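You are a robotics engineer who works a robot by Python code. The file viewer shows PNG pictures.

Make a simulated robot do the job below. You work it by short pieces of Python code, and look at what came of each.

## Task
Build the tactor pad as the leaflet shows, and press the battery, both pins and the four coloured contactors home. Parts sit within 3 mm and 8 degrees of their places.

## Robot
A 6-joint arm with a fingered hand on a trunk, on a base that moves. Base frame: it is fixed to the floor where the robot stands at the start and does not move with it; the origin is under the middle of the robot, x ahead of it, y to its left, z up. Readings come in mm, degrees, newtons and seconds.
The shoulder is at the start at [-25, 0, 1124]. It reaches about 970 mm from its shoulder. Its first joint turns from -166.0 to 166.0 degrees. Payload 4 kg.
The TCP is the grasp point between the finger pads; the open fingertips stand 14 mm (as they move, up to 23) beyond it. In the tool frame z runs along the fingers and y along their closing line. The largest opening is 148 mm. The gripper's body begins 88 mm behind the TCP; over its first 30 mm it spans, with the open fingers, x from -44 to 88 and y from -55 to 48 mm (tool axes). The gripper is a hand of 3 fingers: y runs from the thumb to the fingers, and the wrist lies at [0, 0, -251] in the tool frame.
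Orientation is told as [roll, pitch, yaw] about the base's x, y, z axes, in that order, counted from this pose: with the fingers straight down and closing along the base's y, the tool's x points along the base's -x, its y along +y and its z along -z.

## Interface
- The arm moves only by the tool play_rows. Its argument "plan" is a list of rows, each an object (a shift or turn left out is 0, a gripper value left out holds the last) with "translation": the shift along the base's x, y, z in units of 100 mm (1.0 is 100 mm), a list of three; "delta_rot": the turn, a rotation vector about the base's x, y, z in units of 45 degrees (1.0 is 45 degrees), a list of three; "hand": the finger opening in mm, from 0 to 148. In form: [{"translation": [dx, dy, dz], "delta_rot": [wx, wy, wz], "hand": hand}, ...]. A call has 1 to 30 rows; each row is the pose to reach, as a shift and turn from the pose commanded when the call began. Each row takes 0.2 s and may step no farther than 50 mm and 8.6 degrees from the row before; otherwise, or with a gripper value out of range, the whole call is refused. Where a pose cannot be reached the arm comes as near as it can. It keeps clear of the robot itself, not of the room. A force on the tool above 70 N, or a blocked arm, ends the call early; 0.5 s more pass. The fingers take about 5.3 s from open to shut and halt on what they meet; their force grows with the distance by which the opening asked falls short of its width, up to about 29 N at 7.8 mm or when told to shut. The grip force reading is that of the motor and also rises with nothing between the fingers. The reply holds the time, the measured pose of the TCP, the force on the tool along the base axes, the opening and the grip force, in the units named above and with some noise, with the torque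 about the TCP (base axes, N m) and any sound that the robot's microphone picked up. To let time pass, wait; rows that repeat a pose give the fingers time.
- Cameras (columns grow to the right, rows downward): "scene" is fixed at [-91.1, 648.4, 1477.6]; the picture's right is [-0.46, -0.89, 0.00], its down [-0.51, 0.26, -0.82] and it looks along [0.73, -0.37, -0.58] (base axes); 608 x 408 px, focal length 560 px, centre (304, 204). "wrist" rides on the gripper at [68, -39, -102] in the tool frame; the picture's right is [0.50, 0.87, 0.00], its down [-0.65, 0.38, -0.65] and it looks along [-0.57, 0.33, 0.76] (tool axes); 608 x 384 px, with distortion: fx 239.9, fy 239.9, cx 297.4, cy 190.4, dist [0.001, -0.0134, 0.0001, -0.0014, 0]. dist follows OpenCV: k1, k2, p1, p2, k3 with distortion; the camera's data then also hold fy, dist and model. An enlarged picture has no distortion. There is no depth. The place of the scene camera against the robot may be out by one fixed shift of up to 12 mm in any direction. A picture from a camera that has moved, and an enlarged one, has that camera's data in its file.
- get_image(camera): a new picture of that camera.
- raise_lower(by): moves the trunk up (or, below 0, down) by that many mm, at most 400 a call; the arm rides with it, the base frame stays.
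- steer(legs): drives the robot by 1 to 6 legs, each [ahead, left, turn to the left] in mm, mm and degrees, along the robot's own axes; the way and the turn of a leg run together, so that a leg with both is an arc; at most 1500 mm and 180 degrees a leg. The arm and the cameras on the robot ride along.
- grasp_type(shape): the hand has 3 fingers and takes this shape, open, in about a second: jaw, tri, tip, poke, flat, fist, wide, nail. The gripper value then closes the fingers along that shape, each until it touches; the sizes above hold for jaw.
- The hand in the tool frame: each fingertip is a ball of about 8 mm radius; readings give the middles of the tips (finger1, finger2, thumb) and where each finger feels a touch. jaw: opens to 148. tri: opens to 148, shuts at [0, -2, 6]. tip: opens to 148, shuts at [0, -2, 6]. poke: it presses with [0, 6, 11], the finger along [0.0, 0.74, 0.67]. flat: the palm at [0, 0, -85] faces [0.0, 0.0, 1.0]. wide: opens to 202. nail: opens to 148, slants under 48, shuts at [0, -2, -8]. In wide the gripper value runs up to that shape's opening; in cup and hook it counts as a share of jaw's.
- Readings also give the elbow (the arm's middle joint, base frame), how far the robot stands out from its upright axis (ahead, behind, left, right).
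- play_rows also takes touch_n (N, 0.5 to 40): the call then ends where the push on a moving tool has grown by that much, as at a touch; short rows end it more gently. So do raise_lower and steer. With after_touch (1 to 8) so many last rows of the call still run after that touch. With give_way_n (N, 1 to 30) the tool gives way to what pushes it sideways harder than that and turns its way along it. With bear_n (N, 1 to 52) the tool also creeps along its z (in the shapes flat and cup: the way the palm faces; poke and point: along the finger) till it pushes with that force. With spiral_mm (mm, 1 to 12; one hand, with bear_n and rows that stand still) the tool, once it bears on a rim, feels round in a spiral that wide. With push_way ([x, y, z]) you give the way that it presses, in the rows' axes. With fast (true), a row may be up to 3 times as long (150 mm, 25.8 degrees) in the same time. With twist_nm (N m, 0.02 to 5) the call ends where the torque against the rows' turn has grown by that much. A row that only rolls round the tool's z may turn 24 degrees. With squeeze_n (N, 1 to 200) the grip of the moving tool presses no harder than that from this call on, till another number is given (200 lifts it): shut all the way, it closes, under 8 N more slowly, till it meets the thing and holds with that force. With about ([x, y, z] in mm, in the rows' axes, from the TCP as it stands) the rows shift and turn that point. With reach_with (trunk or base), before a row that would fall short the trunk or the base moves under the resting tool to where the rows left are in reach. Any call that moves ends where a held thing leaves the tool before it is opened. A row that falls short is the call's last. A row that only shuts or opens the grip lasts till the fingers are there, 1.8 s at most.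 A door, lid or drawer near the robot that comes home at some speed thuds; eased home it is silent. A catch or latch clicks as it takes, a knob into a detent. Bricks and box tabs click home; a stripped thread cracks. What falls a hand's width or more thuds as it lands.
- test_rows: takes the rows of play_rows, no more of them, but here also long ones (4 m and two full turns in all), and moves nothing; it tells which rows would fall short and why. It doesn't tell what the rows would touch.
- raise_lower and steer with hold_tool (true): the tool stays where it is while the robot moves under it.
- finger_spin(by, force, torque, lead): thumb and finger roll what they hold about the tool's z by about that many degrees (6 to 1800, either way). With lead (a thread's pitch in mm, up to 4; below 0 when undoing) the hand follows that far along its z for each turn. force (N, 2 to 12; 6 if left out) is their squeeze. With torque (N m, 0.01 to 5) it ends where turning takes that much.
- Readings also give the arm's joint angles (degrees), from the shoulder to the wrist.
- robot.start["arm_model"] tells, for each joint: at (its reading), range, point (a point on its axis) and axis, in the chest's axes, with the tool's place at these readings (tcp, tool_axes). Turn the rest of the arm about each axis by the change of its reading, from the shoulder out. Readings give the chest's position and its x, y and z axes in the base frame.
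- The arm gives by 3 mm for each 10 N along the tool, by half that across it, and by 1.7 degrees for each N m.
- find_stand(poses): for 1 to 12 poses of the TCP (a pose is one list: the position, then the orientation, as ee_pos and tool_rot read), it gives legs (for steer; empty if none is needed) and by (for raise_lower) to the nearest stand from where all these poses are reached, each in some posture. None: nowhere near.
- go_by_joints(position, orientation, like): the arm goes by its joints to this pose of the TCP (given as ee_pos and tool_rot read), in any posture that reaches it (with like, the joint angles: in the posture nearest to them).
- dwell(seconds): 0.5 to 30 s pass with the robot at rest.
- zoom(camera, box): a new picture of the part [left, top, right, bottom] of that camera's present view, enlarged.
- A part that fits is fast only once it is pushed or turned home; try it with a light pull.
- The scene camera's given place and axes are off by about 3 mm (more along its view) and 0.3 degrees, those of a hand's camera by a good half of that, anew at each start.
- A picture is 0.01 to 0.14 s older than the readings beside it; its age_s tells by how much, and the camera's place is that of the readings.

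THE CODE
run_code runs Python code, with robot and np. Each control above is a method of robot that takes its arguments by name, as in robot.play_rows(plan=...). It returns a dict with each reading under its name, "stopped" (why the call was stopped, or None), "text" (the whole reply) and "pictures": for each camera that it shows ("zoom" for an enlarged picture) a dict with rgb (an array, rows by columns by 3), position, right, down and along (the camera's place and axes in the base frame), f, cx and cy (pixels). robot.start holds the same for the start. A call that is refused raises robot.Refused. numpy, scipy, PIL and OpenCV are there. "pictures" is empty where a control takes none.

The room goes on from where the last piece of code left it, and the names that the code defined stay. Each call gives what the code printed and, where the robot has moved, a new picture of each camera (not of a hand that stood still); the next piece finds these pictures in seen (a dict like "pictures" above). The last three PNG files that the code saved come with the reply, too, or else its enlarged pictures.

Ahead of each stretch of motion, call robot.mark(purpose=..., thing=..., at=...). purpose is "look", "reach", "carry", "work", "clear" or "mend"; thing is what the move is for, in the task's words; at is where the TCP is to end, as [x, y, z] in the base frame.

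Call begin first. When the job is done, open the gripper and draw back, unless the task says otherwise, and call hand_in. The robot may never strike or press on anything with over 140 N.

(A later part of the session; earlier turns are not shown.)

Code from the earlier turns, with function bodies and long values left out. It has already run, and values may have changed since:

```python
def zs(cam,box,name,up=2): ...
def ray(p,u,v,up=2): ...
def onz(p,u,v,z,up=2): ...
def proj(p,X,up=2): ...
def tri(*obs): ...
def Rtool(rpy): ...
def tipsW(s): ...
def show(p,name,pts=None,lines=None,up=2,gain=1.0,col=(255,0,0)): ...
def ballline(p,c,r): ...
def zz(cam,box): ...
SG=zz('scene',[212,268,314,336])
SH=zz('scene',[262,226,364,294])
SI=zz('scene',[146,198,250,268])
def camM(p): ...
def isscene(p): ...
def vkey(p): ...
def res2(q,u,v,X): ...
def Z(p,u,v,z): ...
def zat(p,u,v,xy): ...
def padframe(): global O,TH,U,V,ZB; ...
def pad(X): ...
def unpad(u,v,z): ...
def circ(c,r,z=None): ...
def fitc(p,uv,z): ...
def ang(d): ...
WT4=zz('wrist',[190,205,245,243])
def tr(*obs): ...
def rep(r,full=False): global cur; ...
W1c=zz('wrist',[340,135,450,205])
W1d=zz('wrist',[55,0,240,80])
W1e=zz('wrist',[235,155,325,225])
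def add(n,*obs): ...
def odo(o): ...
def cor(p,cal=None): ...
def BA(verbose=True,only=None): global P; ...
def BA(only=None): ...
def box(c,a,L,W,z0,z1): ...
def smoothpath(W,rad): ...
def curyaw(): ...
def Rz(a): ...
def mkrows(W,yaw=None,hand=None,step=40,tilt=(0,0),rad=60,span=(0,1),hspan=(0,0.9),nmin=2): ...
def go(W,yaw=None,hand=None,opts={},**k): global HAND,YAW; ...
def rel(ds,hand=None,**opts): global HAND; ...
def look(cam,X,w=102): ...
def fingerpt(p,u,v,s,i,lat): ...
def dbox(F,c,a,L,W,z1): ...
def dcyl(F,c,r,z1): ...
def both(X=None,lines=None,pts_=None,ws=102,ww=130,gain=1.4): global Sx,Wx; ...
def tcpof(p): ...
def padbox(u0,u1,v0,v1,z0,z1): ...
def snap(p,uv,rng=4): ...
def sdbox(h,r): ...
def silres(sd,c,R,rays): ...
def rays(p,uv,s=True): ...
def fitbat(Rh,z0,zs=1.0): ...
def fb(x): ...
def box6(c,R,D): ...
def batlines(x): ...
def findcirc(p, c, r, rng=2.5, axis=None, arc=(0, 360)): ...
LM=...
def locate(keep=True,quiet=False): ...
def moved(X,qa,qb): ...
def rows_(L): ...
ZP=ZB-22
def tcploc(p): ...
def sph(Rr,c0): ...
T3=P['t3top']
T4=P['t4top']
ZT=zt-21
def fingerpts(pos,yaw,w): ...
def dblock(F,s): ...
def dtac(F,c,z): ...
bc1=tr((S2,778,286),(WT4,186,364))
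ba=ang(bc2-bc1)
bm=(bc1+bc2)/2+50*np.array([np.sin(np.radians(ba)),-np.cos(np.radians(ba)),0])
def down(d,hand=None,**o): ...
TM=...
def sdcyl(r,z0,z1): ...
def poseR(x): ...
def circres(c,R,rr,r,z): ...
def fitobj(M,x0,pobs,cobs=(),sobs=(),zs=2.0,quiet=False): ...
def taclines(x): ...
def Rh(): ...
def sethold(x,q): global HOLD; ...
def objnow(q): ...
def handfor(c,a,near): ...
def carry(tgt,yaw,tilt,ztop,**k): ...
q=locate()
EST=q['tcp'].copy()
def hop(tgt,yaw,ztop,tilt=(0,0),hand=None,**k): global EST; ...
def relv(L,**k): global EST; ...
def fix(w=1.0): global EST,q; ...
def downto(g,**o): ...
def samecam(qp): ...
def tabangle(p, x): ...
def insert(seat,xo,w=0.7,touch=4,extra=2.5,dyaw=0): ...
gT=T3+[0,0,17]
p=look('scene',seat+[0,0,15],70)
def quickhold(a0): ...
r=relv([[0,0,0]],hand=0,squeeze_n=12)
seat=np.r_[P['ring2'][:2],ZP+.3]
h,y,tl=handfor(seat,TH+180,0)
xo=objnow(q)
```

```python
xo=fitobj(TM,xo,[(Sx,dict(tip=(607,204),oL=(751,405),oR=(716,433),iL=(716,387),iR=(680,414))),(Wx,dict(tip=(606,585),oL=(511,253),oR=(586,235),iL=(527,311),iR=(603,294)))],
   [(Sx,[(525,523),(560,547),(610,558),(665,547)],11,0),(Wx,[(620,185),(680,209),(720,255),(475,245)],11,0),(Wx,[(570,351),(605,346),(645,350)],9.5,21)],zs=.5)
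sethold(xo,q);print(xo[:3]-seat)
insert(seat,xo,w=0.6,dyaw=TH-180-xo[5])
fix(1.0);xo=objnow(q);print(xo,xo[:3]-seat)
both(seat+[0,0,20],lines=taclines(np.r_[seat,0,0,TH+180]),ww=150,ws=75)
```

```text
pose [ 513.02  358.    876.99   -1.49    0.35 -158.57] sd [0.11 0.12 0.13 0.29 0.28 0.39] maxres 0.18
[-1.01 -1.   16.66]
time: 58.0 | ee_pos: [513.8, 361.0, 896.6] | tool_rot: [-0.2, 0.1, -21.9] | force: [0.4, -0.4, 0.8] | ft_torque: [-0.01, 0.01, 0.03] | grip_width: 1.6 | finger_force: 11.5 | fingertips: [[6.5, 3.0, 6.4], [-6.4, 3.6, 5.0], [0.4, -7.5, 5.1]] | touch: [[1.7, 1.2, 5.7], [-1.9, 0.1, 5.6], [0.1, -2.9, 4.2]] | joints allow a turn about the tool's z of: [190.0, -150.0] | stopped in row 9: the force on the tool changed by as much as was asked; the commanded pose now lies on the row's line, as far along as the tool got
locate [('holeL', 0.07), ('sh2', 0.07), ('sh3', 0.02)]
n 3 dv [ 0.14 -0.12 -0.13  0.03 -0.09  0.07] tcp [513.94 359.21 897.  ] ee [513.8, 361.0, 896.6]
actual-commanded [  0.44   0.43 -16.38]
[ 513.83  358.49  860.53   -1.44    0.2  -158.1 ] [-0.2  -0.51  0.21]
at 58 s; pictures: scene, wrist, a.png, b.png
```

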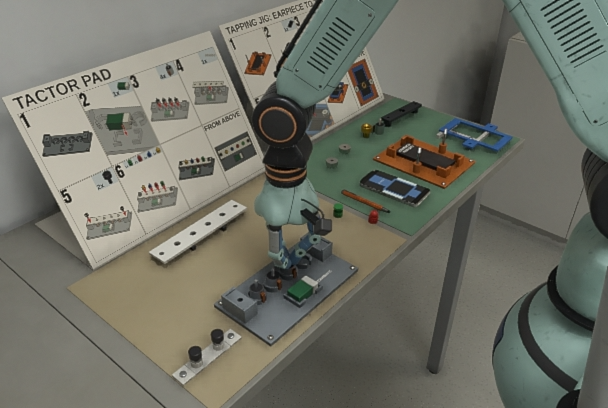

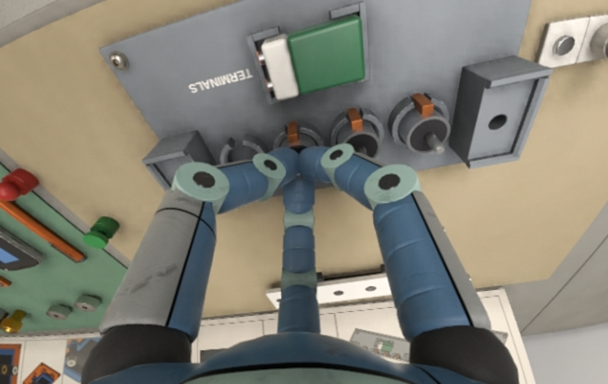

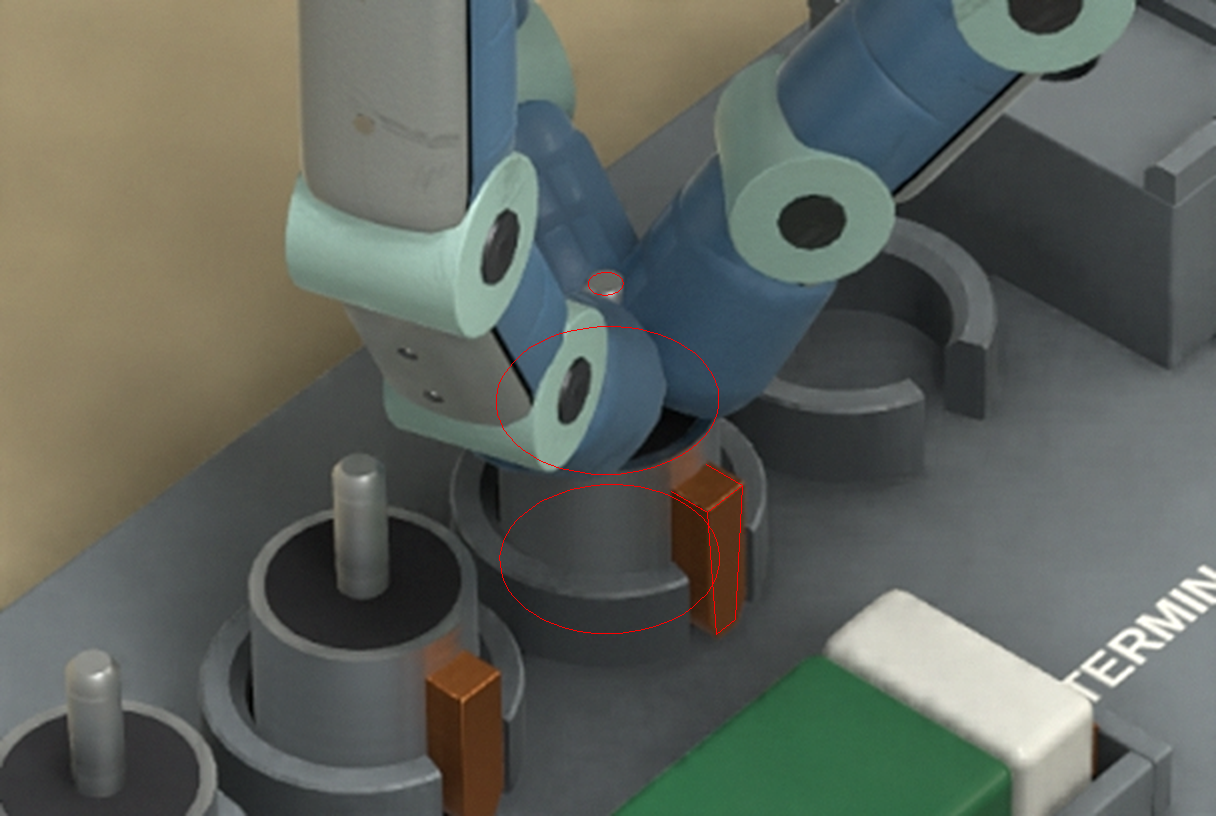

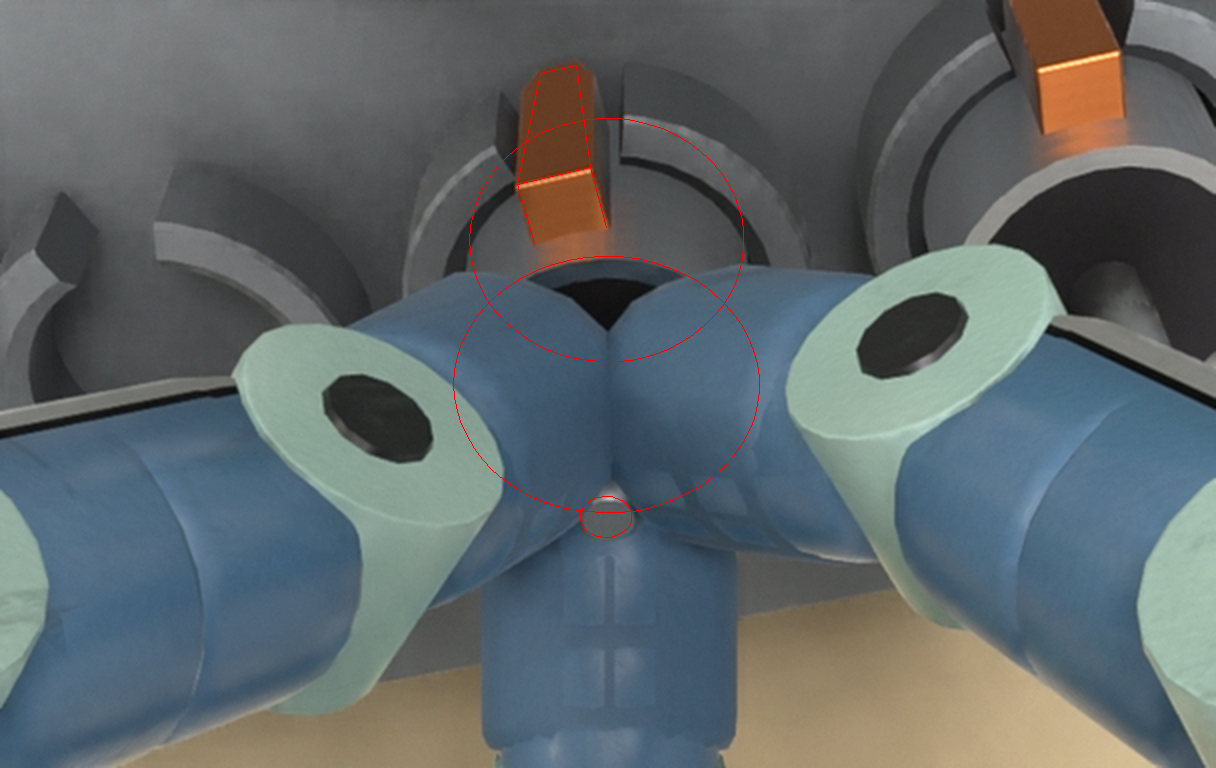

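```python
LM.pop('ring2')
gT=T4+[0,0,17]
print([(dcyl(fingerpts(gT,-118,w),P['gold'],13,P['gold'][2]),dbox(fingerpts(gT,-118,w),bm,ba,26,100,bc1[2])) for w in (2,20)])
rows,_=mkrows([np.r_[EST[:2],970],np.r_[gT[:2],970],gT],-118);tt=robot.test_rows(plan=rows)['text'];print(tt)
assert tt.startswith('every')
for n,p in (('nut1',W1d),('nut2',W1d),('barhole',WT4)):
    rs=np.arange(2.5,4.5,.1);o=[findcirc(p,P[n],r_,1.0) for r_ in rs];i=np.argmax([x_[2] for x_ in o]);LM[n]=float(rs[i]);print(n,rs[i],o[i][1:])
robot.mark(purpose='clear',thing='tactor',at=(EST+[0,0,30]).tolist())
relv([[0,0,0]],hand=15)
robot.mark(purpose='reach',thing='tactor',at=gT.tolist())
hop(gT+[0,0,20],-118,970,hand=20,hspan=(0.2,0.9),span=(0.12,0.92),step=45,rad=45)
fix(0.5)
both(T4+[0,0,5],lines=taclines(np.r_[T4[:2],ZT,0,0,44]),ww=160,ws=70)
```

```text
[(13.8, 14.8), (11.9, 8.2)]
every row is in reach
fingertips at the last pose, as now bent (base frame): [[870.0, -49.0, 885.0], [865.0, -62.0, 886.0], [857.0, -50.0, 886.0]]
nut1 3.2000000000000006 (1.0, 0.7486742566774054)
nut2 3.0000000000000004 (1.0, 0.7764142731972254)
barhole 3.400000000000001 (1.0, 0.6002776167895267)
time: 59.0 | ee_pos: [513.8, 361.1, 896.4] | tool_rot: [-0.2, 0.1, -21.9] | force: [-0.1, 0.0, 0.2] | mean force: [-0.09, -0.35, 0.5] | ft_torque: [-0.02, 0.0, 0.02] | grip_width: 16.5 | finger_force: 0.1 | fingertips: [[14.1, 7.5, 5.3], [-13.8, 7.7, 5.9], [0.2, -15.2, 5.9]] | joints allow a turn about the tool's z of: [190.0, -150.0]
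20 rows; err [-2.36  0.75  2.42]
time: 63.5 | ee_pos: [862.4, -50.3, 912.8] | tool_rot: [0.3, -0.2, -118.0] | force: [-0.4, 0.7, -0.5] | ft_torque: [0.01, -0.01, 0.01] | grip_width: 21.0 | finger_force: 0.1 | fingertips: [[15.9, 8.2, 5.7], [-16.2, 9.0, 5.8], [-0.5, -17.8, 5.9]] | joints allow a turn about the tool's z of: [150.0, -190.0]
locate [('t4top', 0.14), ('barhole', 0.11)]
n 2 dv [-0.13 -1.35 -0.37 -0.    0.    0.02] tcp [863.53 -51.1  913.29] ee [862.4, -50.3, 912.8]
actual-commanded [-1.38  1.85  2.31]
at 63 s; pictures: scene, wrist, a.png, b.png
```

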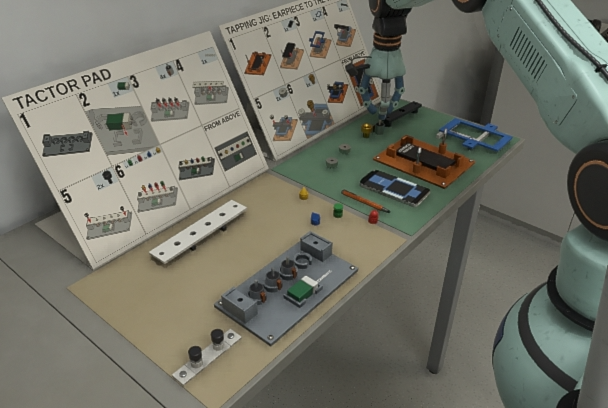

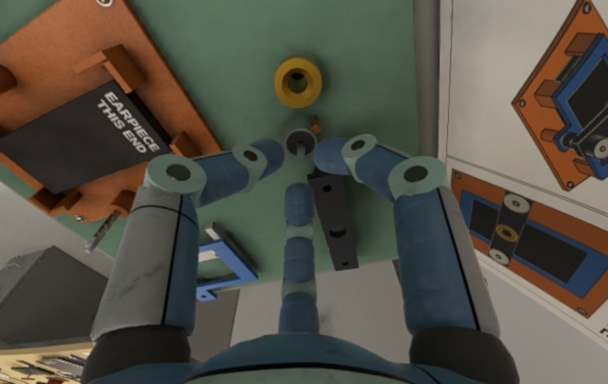

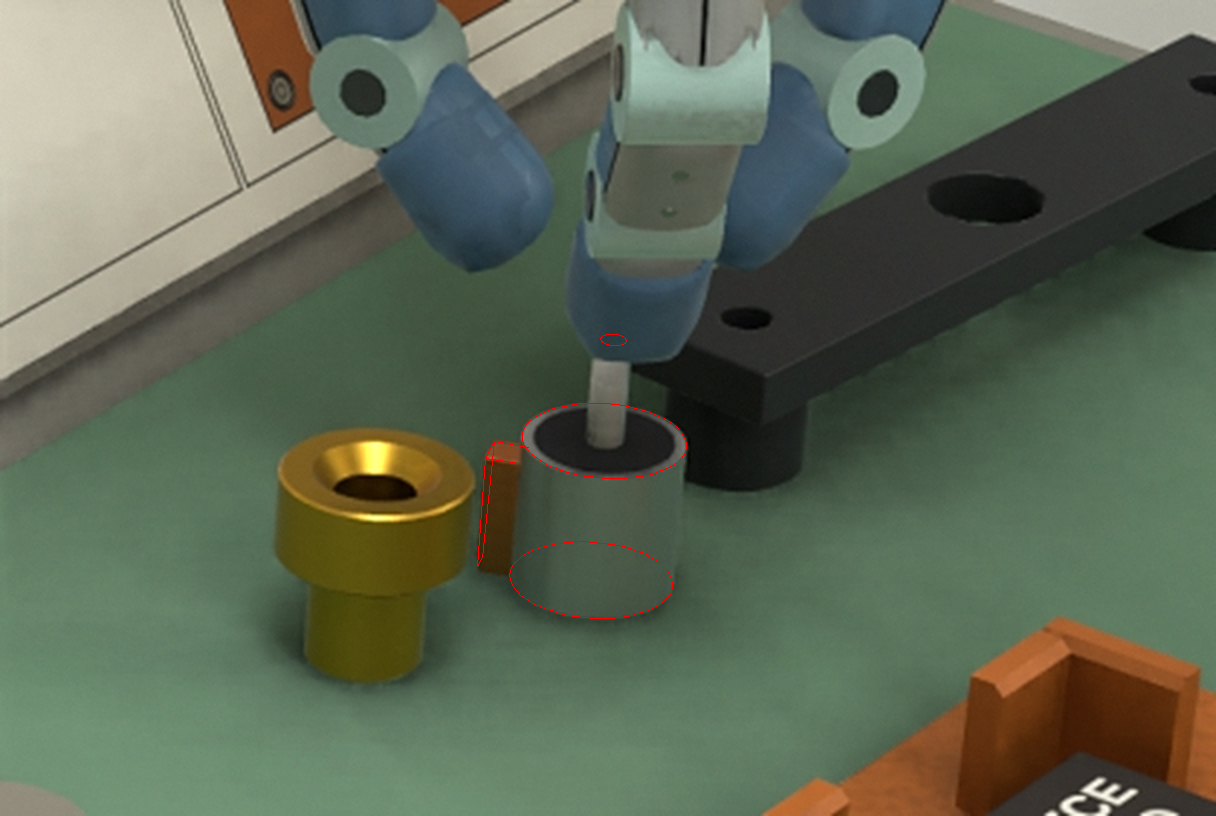

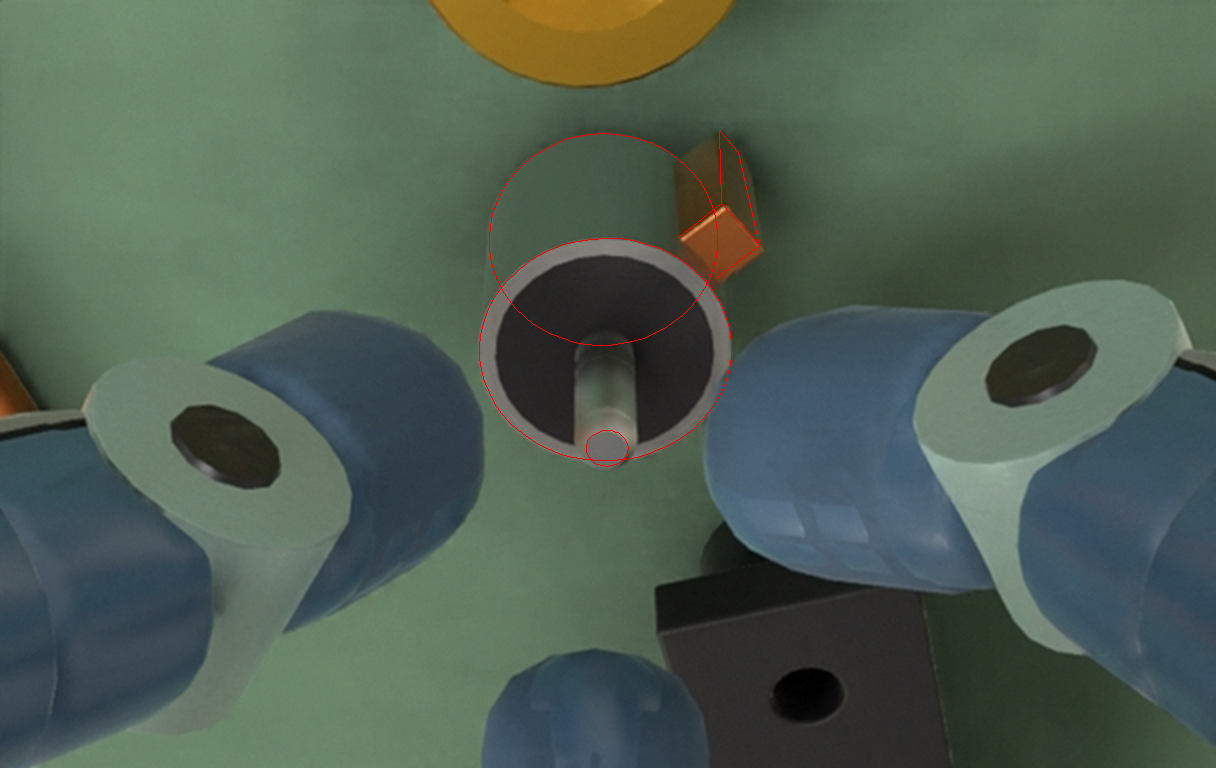

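```python
Wg=look('wrist',P['gold'],130)
rs=np.arange(7.4,8.8,.1);o=[findcirc(Wg,P['gold'],r_,1.5) for r_ in rs];i=np.argmax([x_[2] for x_ in o]);print(rs[i],o[i],proj(cor(Wg),P['gold']));LM['gold']=float(rs[i])
q=locate();EST=0.5*(gT+[0,0,20])+0.5*q['tcp']
downto(gT);fix(1.0);print(q['tcp']-gT)
if np.linalg.norm((q['tcp']-gT)[:2])<1.3 and abs(q['tcp'][2]-gT[2])<1.5:
    r=relv([[0,0,0]],hand=0,squeeze_n=12);samecam(q)
both(T4+[0,0,-3],lines=taclines(np.r_[T4[:2],ZT,0,0,44]),ww=130,ws=60)
```

```text
8.599999999999996 ((np.float64(603.1838248197427), np.float64(385.9030433086957)), 0.9583333333333334, 0.44824423984954975) [[605.37 385.49]]
locate [('t4top', 0.09), ('barhole', 0.15), ('gold', 0.07)]
n 3 dv [-0.07 -1.36 -0.37 -0.   -0.01  0.04] tcp [863.56 -51.09 913.28] ee [862.4, -50.3, 912.8]
time: 64.7 | ee_pos: [864.7, -53.0, 889.0] | tool_rot: [0.3, -0.2, -118.0] | force: [0.1, 0.1, 0.6] | ft_torque: [0.01, -0.02, 0.01] | grip_width: 21.0 | finger_force: 0.1 | fingertips: [[15.9, 8.2, 5.7], [-16.2, 9.0, 5.8], [-0.5, -17.8, 5.9]] | joints allow a turn about the tool's z of: [150.0, -190.0]
locate [('t4top', 0.19), ('barhole', 0.22)]
n 2 dv [ 0.64 -0.23  0.08 -0.03  0.02  0.02] tcp [865.31 -52.37 890.63] ee [864.7, -53.0, 889.0]
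actual-commanded [ 0.4   0.58 -0.35]
[ 0.4   0.58 -0.35]
time: 66.4 | ee_pos: [864.8, -53.1, 888.9] | tool_rot: [0.3, -0.2, -118.0] | force: [-0.9, -0.9, -0.2] | mean force: [0.11, 0.1, 0.2] | ft_torque: [0.0, 0.01, 0.02] | grip_width: 0.7 | finger_force: 12.5 | fingertips: [[7.8, 3.2, 5.5], [-7.7, 3.9, 5.8], [-0.1, -6.4, 4.7]] | touch: [[2.5, 2.4, 5.2], [-2.7, 1.3, 5.7], [-1.4, -1.0, 5.3]] | joints allow a turn about the tool's z of: [150.0, -190.0]
at 66 s; pictures: scene, wrist, a.png, b.png
```

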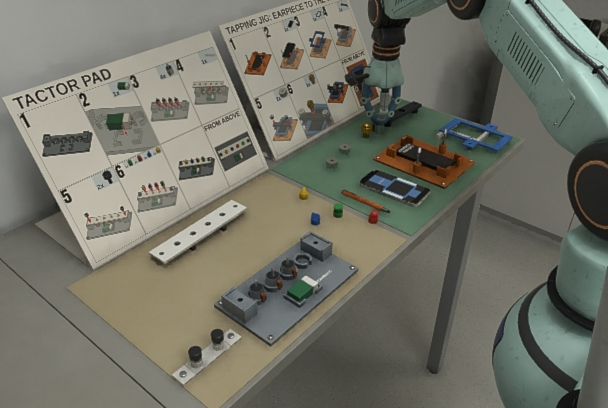

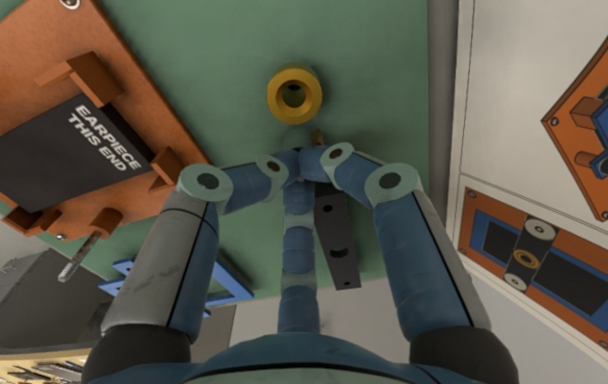

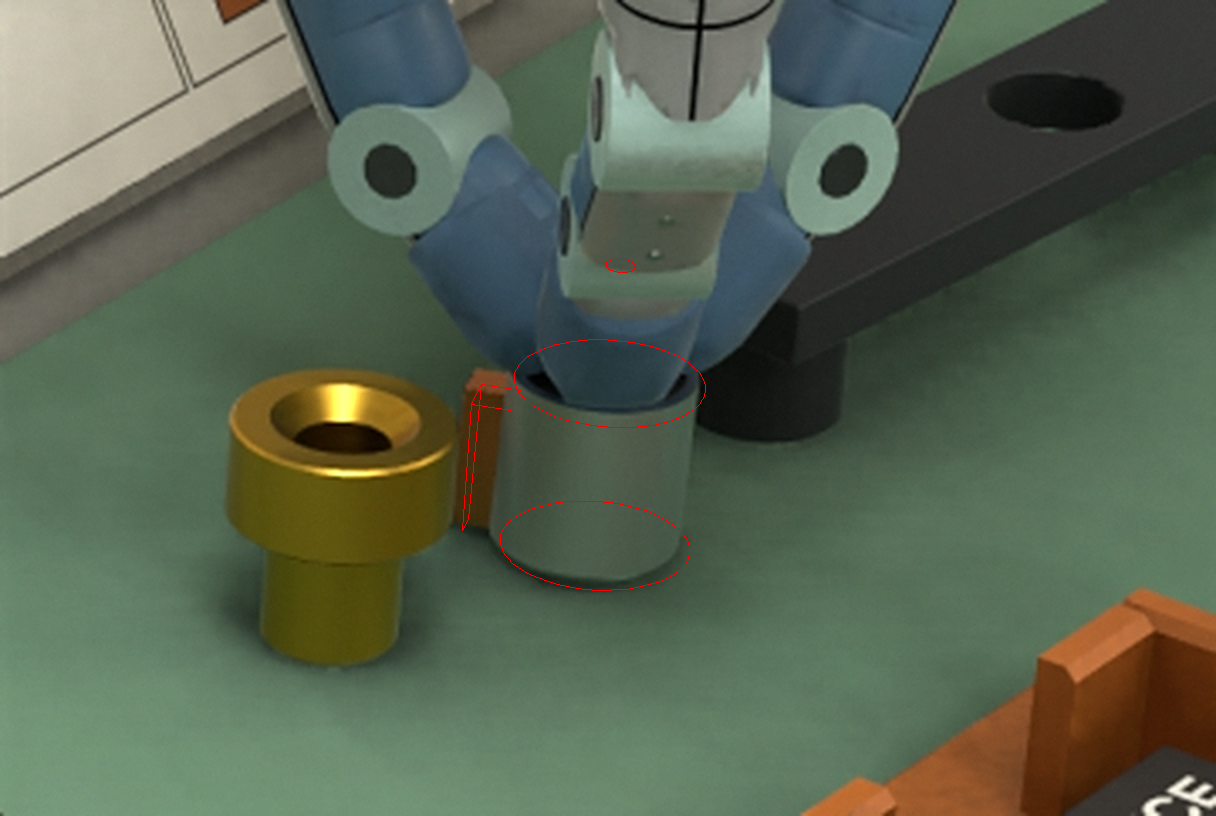

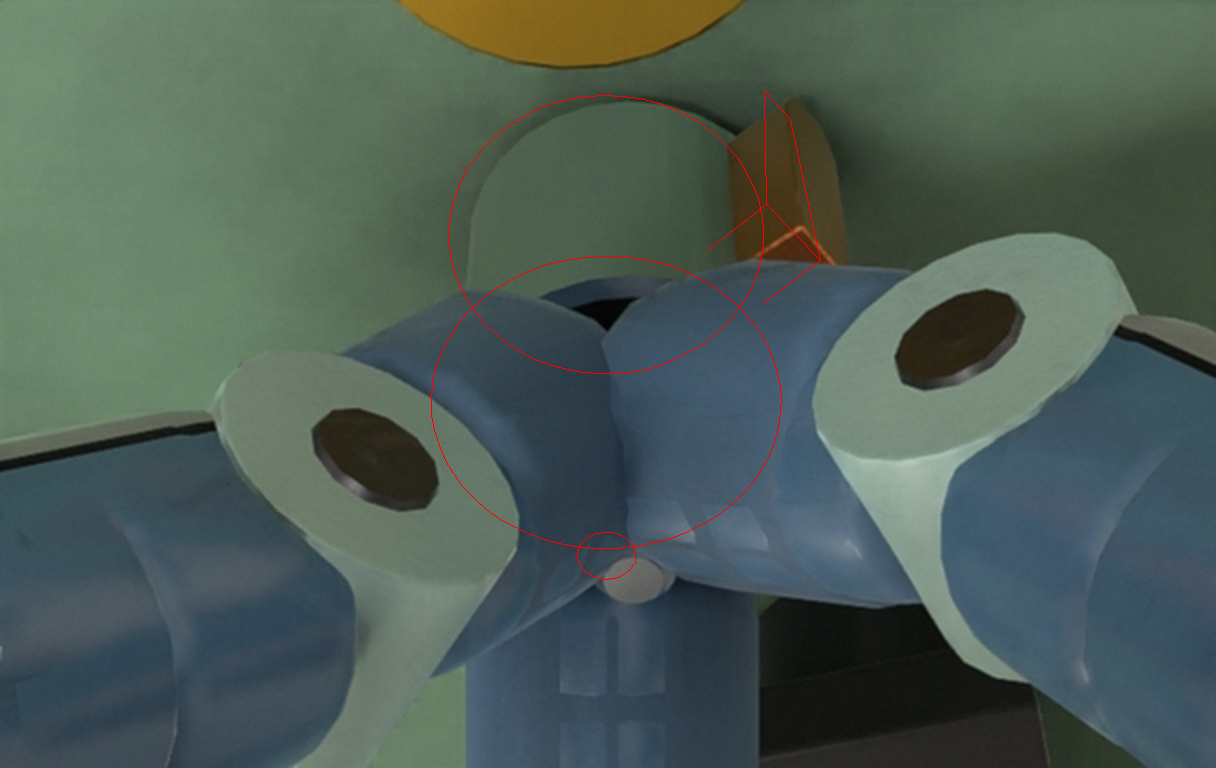

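```python
for n in ('t4top','gold','barhole'): LM.pop(n)
xt=fitobj(TM,[*T4[:2],ZT+.8,0,0,42],[(Wx,dict(tip=(633,580),oL=(801,226),bL=(792,97))),(Sx,dict(oL=(465,390),oR=(474,370)))],
   [(Sx,[(505,556),(550,576),(610,580),(660,563)],11,0),(Wx,[(490,170),(550,118),(620,101),(700,116)],11,0),(Wx,[(590,302),(620,298)],9.5,21)],zs=1)
sethold(xt,q)
seat=np.r_[P['ring3'][:2],ZP+.3]
h,y,tl=handfor(seat,TH+180,30);print(h,y,tl)
robot.mark(purpose='carry',thing='tactor',at=h.tolist())
hop(h+[0,0,16],y,980,tl,span=(0.09,0.95),step=45,rad=42)
fix(0.4);xo=objnow(q);print(xo,xo[:3]-seat)
both(seat+[0,0,26],lines=taclines(xo),ww=150,ws=75);print(tabangle(Sx,xo))
```

```text
pose [866.72 -52.7  853.45   2.5   -0.27  43.52] sd [0.17 0.12 0.1  0.3  0.38 0.66] maxres 0.51
[528.03 323.45 897.46] 40.58036956589286 [ 2.59 -1.11]
26 rows; err [0.88 0.28 1.47]
time: 72.2 | ee_pos: [528.4, 323.0, 913.2] | tool_rot: [1.0, -2.5, 40.5] | force: [-0.7, -0.3, -0.5] | ft_torque: [-0.01, -0.02, 0.01] | grip_width: 1.2 | finger_force: 11.8 | fingertips: [[7.6, 4.6, 5.3], [-8.0, 4.9, 4.7], [-0.1, -6.4, 4.7]] | touch: [[2.3, 2.8, 5.4], [-2.9, 2.6, 5.0], [-1.7, -0.3, 5.0]] | joints allow a turn about the tool's z of: [260.0, -80.0]
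locate [('holeR', 0.03), ('sh0', 0.13), ('sh5', 0.16), ('sh1', 0.07), ('sh2', 0.02)]
n 5 dv [ 0.02  0.31  0.85 -0.08 -0.    0.11] tcp [528.85 322.24 913.07] ee [528.4, 323.0, 913.2]
actual-commanded [ 0.83 -1.22 -0.39]
[ 528.5   324.38  875.93   -0.2    -0.13 -158.  ] [ 0.91 -1.34 15.6 ]
(-5.5, 0.63)
at 72 s; pictures: scene, wrist, a.png, b.png
```

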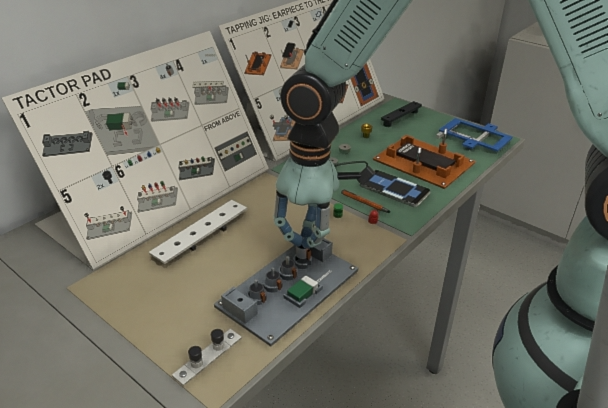

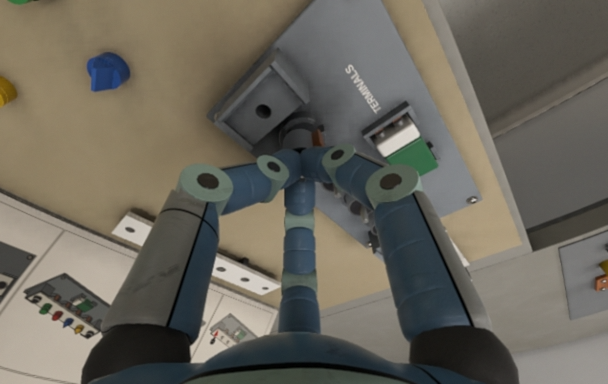

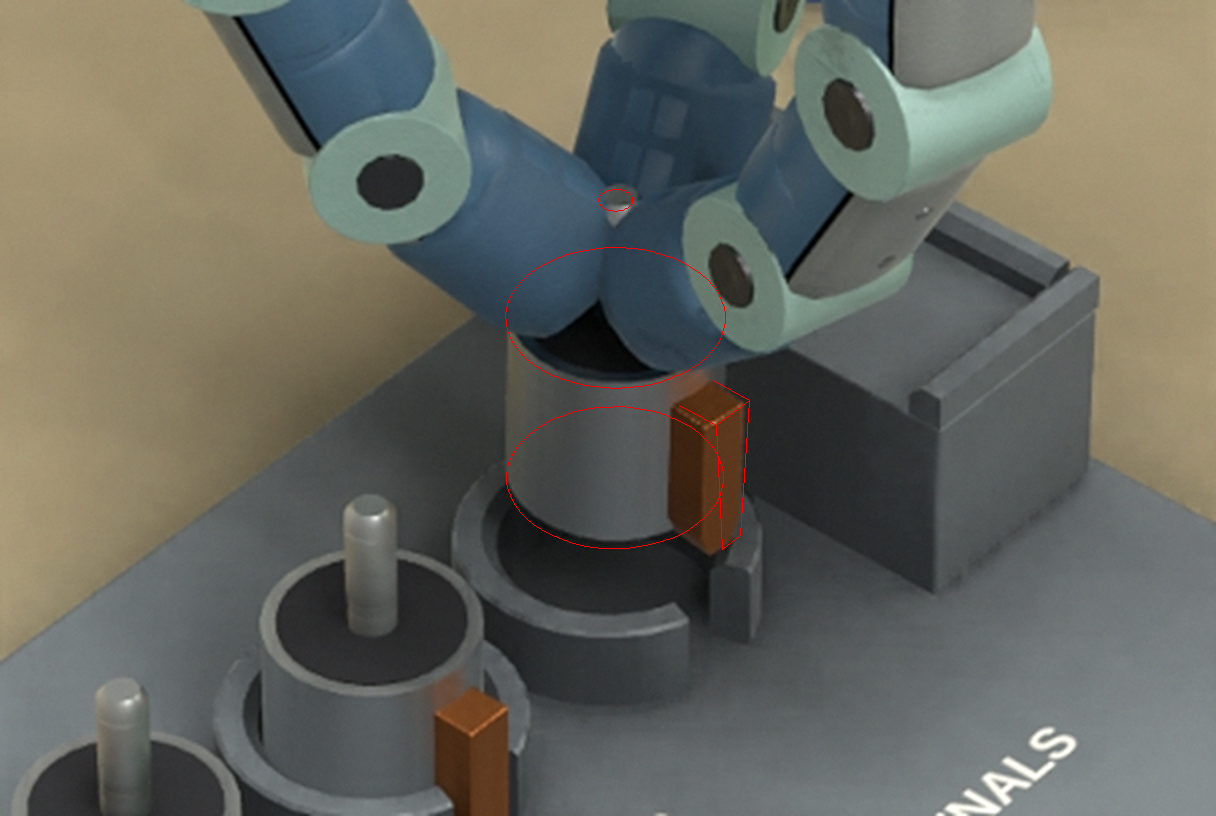

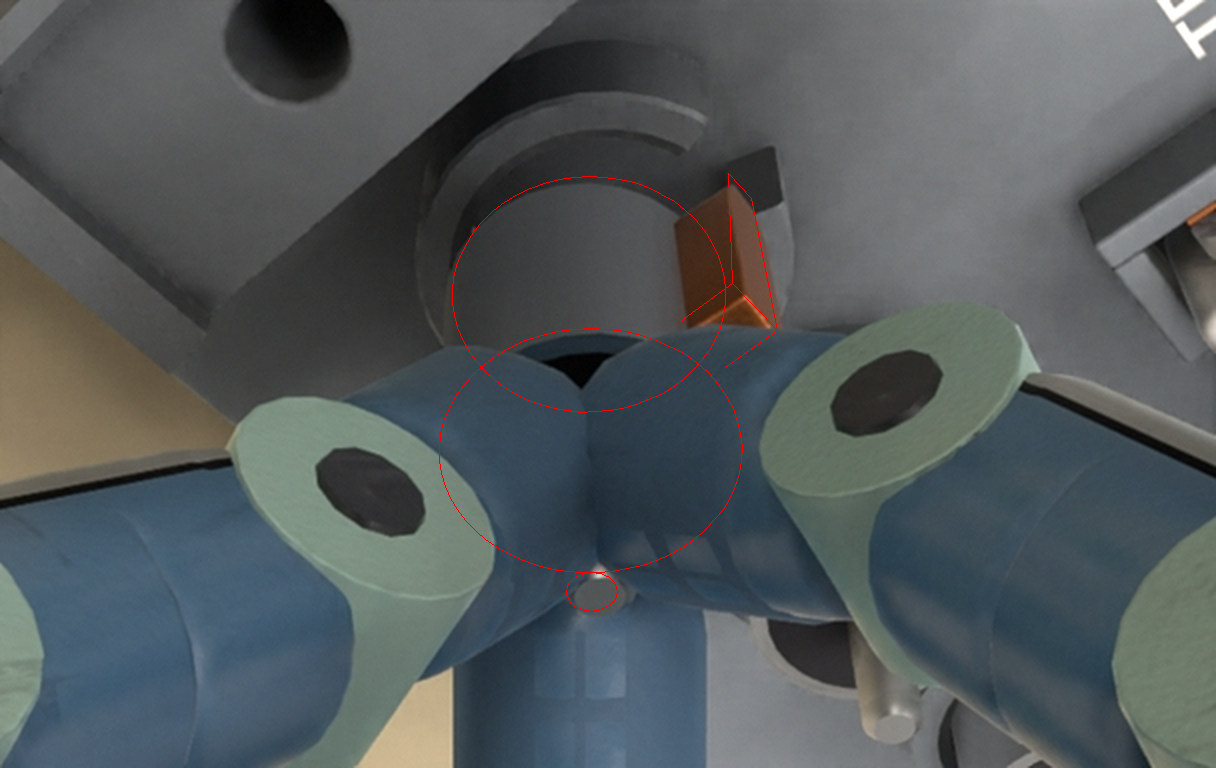

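```python
xo=fitobj(TM,xo,[(Sx,dict(tip=(617,195),oL=(743,404),oR=(705,427),iL=(712,380),iR=(671,403))),(Wx,dict(tip=(599,596),oL=(745,296))) ],
   [(Sx,[(520,501),(560,530),(610,541),(655,534)],11,0),(Wx,[(470,235),(520,196),(580,183),(650,200)],11,0),(Wx,[(565,356),(595,353)],9.5,21),(Sx,[(550,355),(590,371),(630,372)],9.5,21)],zs=1)
sethold(xo,q);print(xo[:3]-seat)
insert(seat,xo,w=0.65,dyaw=TH-180-xo[5])
fix(1.0);xo=objnow(q);print(xo,xo[:3]-seat)
both(seat+[0,0,20],lines=taclines(np.r_[seat,0,0,TH+180]),ww=150,ws=75)
```

```text
pose [ 529.11  324.27  876.86   -0.08   -1.76 -163.33] sd [0.11 0.08 0.07 0.24 0.27 0.38] maxres 0.29
[ 1.53 -1.46 16.53]
time: 74.7 | ee_pos: [528.3, 323.8, 897.5] | tool_rot: [0.9, -2.5, 45.9] | force: [-0.9, 0.3, 1.0] | ft_torque: [-0.03, 0.02, -0.02] | grip_width: 0.6 | finger_force: 11.9 | fingertips: [[7.6, 4.6, 5.3], [-7.6, 3.9, 4.5], [-0.1, -6.4, 4.7]] | touch: [[0.5, 2.9, 6.1], [-2.9, 3.1, 5.0], [-1.4, -1.3, 5.4]] | joints allow a turn about the tool's z of: [260.0, -70.0] | stopped in row 9: the force on the tool changed by as much as was asked; the commanded pose now lies on the row's line, as far along as the tool got
locate [('holeR', 0.07), ('sh0', 0.02), ('sh5', 0.05), ('sh1', 0.03)]
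n 4 dv [-0.08 -0.98 -0.04  0.03  0.01 -0.03] tcp [528.37 323.16 897.18] ee [528.3, 323.8, 897.5]
actual-commanded [  0.01   0.19 -16.13]
[ 528.48  325.16  860.97    0.01   -1.84 -157.9 ] [ 0.89 -0.57  0.64]
at 75 s; pictures: scene, wrist, a.png, b.png
```

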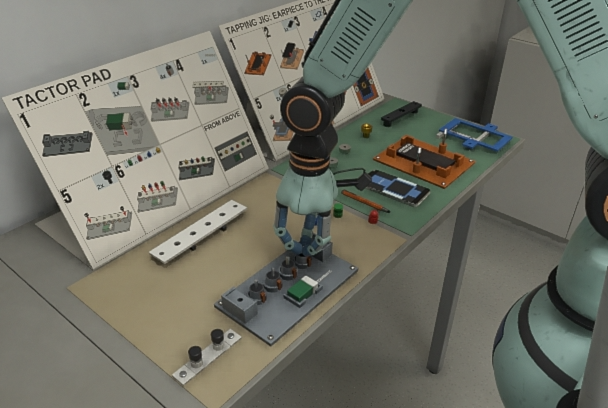

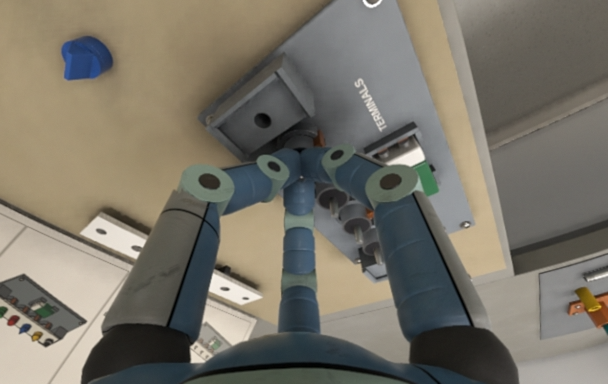

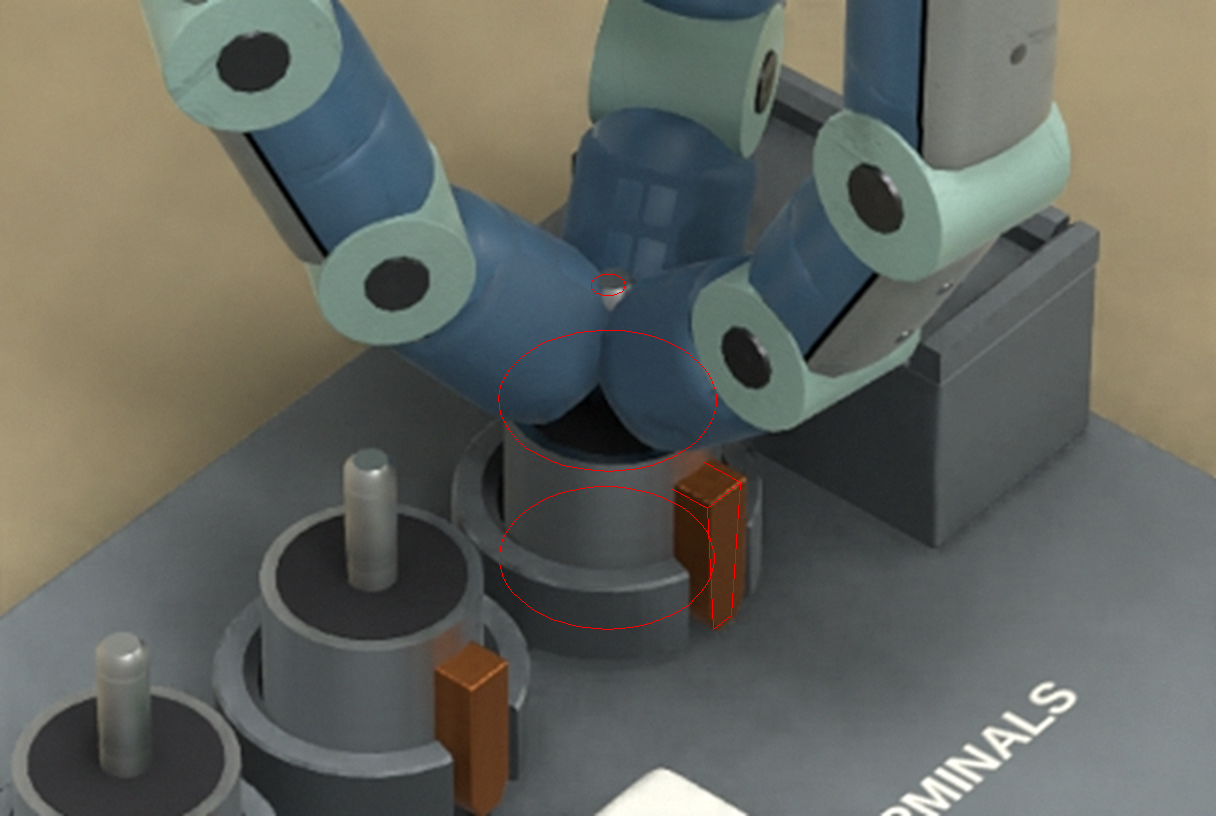

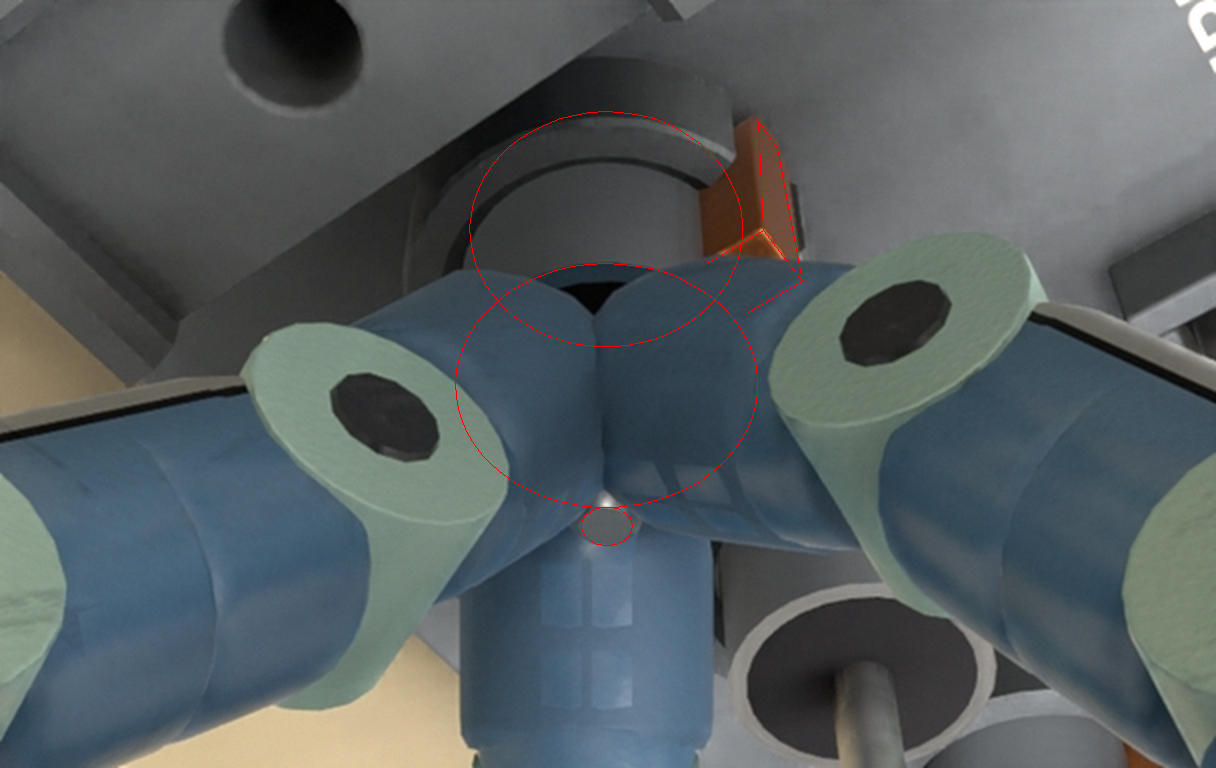

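```python
LM.pop('ring3')
cs=(P['sh0']+P['sh5'])/2;es=P['sh5']-P['sh0'];es[2]=0;es/=np.linalg.norm(es);ns=np.array([-es[1],es[0],0]);print(cs,ang(ns))
def sf(X): return np.array([(X-cs)@es,(X-cs)@ns,X[2]])
print([sf(Z(SI,u,v,ZT)) for u,v in [(549,620),(586,597),(909,393),(942,373)]])
print([sf(Z(W1c,u,v,ZT)) for u,v in [(538,185),(571,201),(862,366),(893,381)]],[sf(Z(W1c,u,v,cs[2]-4.5)) for u,v in [(586,232),(553,215),(913,414),(880,397),(704,604),(671,588)]])
print([sf(Z(SI,u,v,cs[2])) for u,v in [(35,631),(219,745),(1181,109),(1001,20)]],[sf(Z(W1c,u,v,cs[2])) for u,v in [(72,301),(227,102),(1168,569),(987,721)]])
o,d=ray(cor(W1e),425,119);o2,d2=ray(cor(W1e),846,595)
Sl=dict(SI);k=408/70;Sl.update(f=560.5*k,cx=304+(304-220)*k,cy=204+(204-150)*k)
print(sf(tr((Sl,1020,446),(W1e,425,119))),sf(tr((Sl,565,392),(W1e,846,595))))
print('lips',[pad(Z(SH,u,v,ZB)) for u,v in [(478,177),(582,104),(795,215),(706,301)]],[pad(Z(SG,u,v,ZB)) for u,v in [(284,257),(167,348)]])
```

```text
[684.85 447.82 867.04] 24.1
[array([-40.58, -22.5 , 853.01]), array([-33.54, -22.82, 853.01]), array([ 31.28, -25.16, 853.01]), array([ 38.06, -25.56, 853.01])]
[array([ 38.62, -25.16, 853.01]), array([ 31.98, -25.26, 853.01]), array([-32.95, -22.6 , 853.01]), array([-39.85, -22.7 , 853.01])] [array([ 32.58, -25.26, 862.54]), array([ 39.26, -25.32, 862.54]), array([-39.36, -22.63, 862.54]), array([-31.95, -22.71, 862.54]), array([-38.11,  24.32, 862.54]), array([-30.4 ,  24.16, 862.54])]
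[array([-98.94,  19.56, 867.04]), array([-98.71, -20.4 , 867.04]), array([ 98.94, -20.13, 867.04]), array([ 98.83,  19.91, 867.04])] [array([ 98.86,  19.84, 867.04]), array([ 98.64, -20.06, 867.04]), array([-98.69, -19.99, 867.04]), array([-98.76,  19.89, 867.04])]
[226.93  74.93 891.28] [143.93 100.24 929.85]
lips [array([77.5, 21. ,  0. ]), array([99.85, 20.51,  0.  ]), array([100.1 , -18.17,   0.  ]), array([ 77.39, -20.47,   0.  ])] [array([-76.76,  20.83,   0.  ]), array([-97.57,  20.16,   0.  ])]
at 75 s; pictures: none, as the robot has not moved
```

```python
robot.mark(purpose='clear',thing='tactor',at=(EST+[0,0,30]).tolist())
relv([[0,0,0]],hand=16)
gS=cs-19*es-9.3*ns;gS[2]=871.0
robot.mark(purpose='reach',thing='cover strip',at=gS.tolist())
hop(gS+[0,0,22],24.1-30,945,hand=69,hspan=(0.15,0.9),span=(0.2,0.92))
fix(0.4)
sl=box(cs,ang(es),197.6,40,cs[2]-4.5,cs[2])
both(gS,lines=sl,ww=260,ws=110)
p=look('scene',O,110);show(cor(p),'c.png',None,sum([taclines(np.r_[P['ring%d'%i][:2],ZP+.4,0,0,TH+180])[1:] for i in range(4)],[]),gain=1.4);ST=p
```

```text
time: 75.8 | ee_pos: [528.2, 323.8, 897.2] | tool_rot: [1.0, -2.5, 45.9] | force: [-0.2, -1.0, 0.6] | mean force: [0.13, -0.05, 0.48] | ft_torque: [0.01, 0.0, 0.02] | grip_width: 18.1 | finger_force: 0.1 | fingertips: [[15.3, 8.5, 5.3], [-13.4, 8.1, 6.1], [0.1, -15.8, 5.8]] | joints allow a turn about the tool's z of: [260.0, -70.0]
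11 rows; err [-2.53  0.29 -2.42]
time: 78.4 | ee_pos: [665.9, 462.3, 890.6] | tool_rot: [0.1, 0.0, -5.7] | force: [0.8, -0.4, -0.2] | ft_torque: [-0.02, -0.04, 0.0] | grip_width: 68.5 | finger_force: 0.1 | fingertips: [[36.8, 20.4, 6.3], [-36.6, 21.1, 6.1], [-0.6, -41.6, 6.6]] | joints allow a turn about the tool's z of: [210.0, -130.0]
locate [('sh1', 0.02), ('sh2', 0.04), ('sh3', 0.02)]
n 3 dv [ 1.32  0.09  0.79 -0.01 -0.    0.01] tcp [666.41 461.21 891.52] ee [665.9, 462.3, 890.6]
actual-commanded [-2.19 -0.15 -1.48]
at 78 s; pictures: scene, wrist, a.png, b.png, c.png
```

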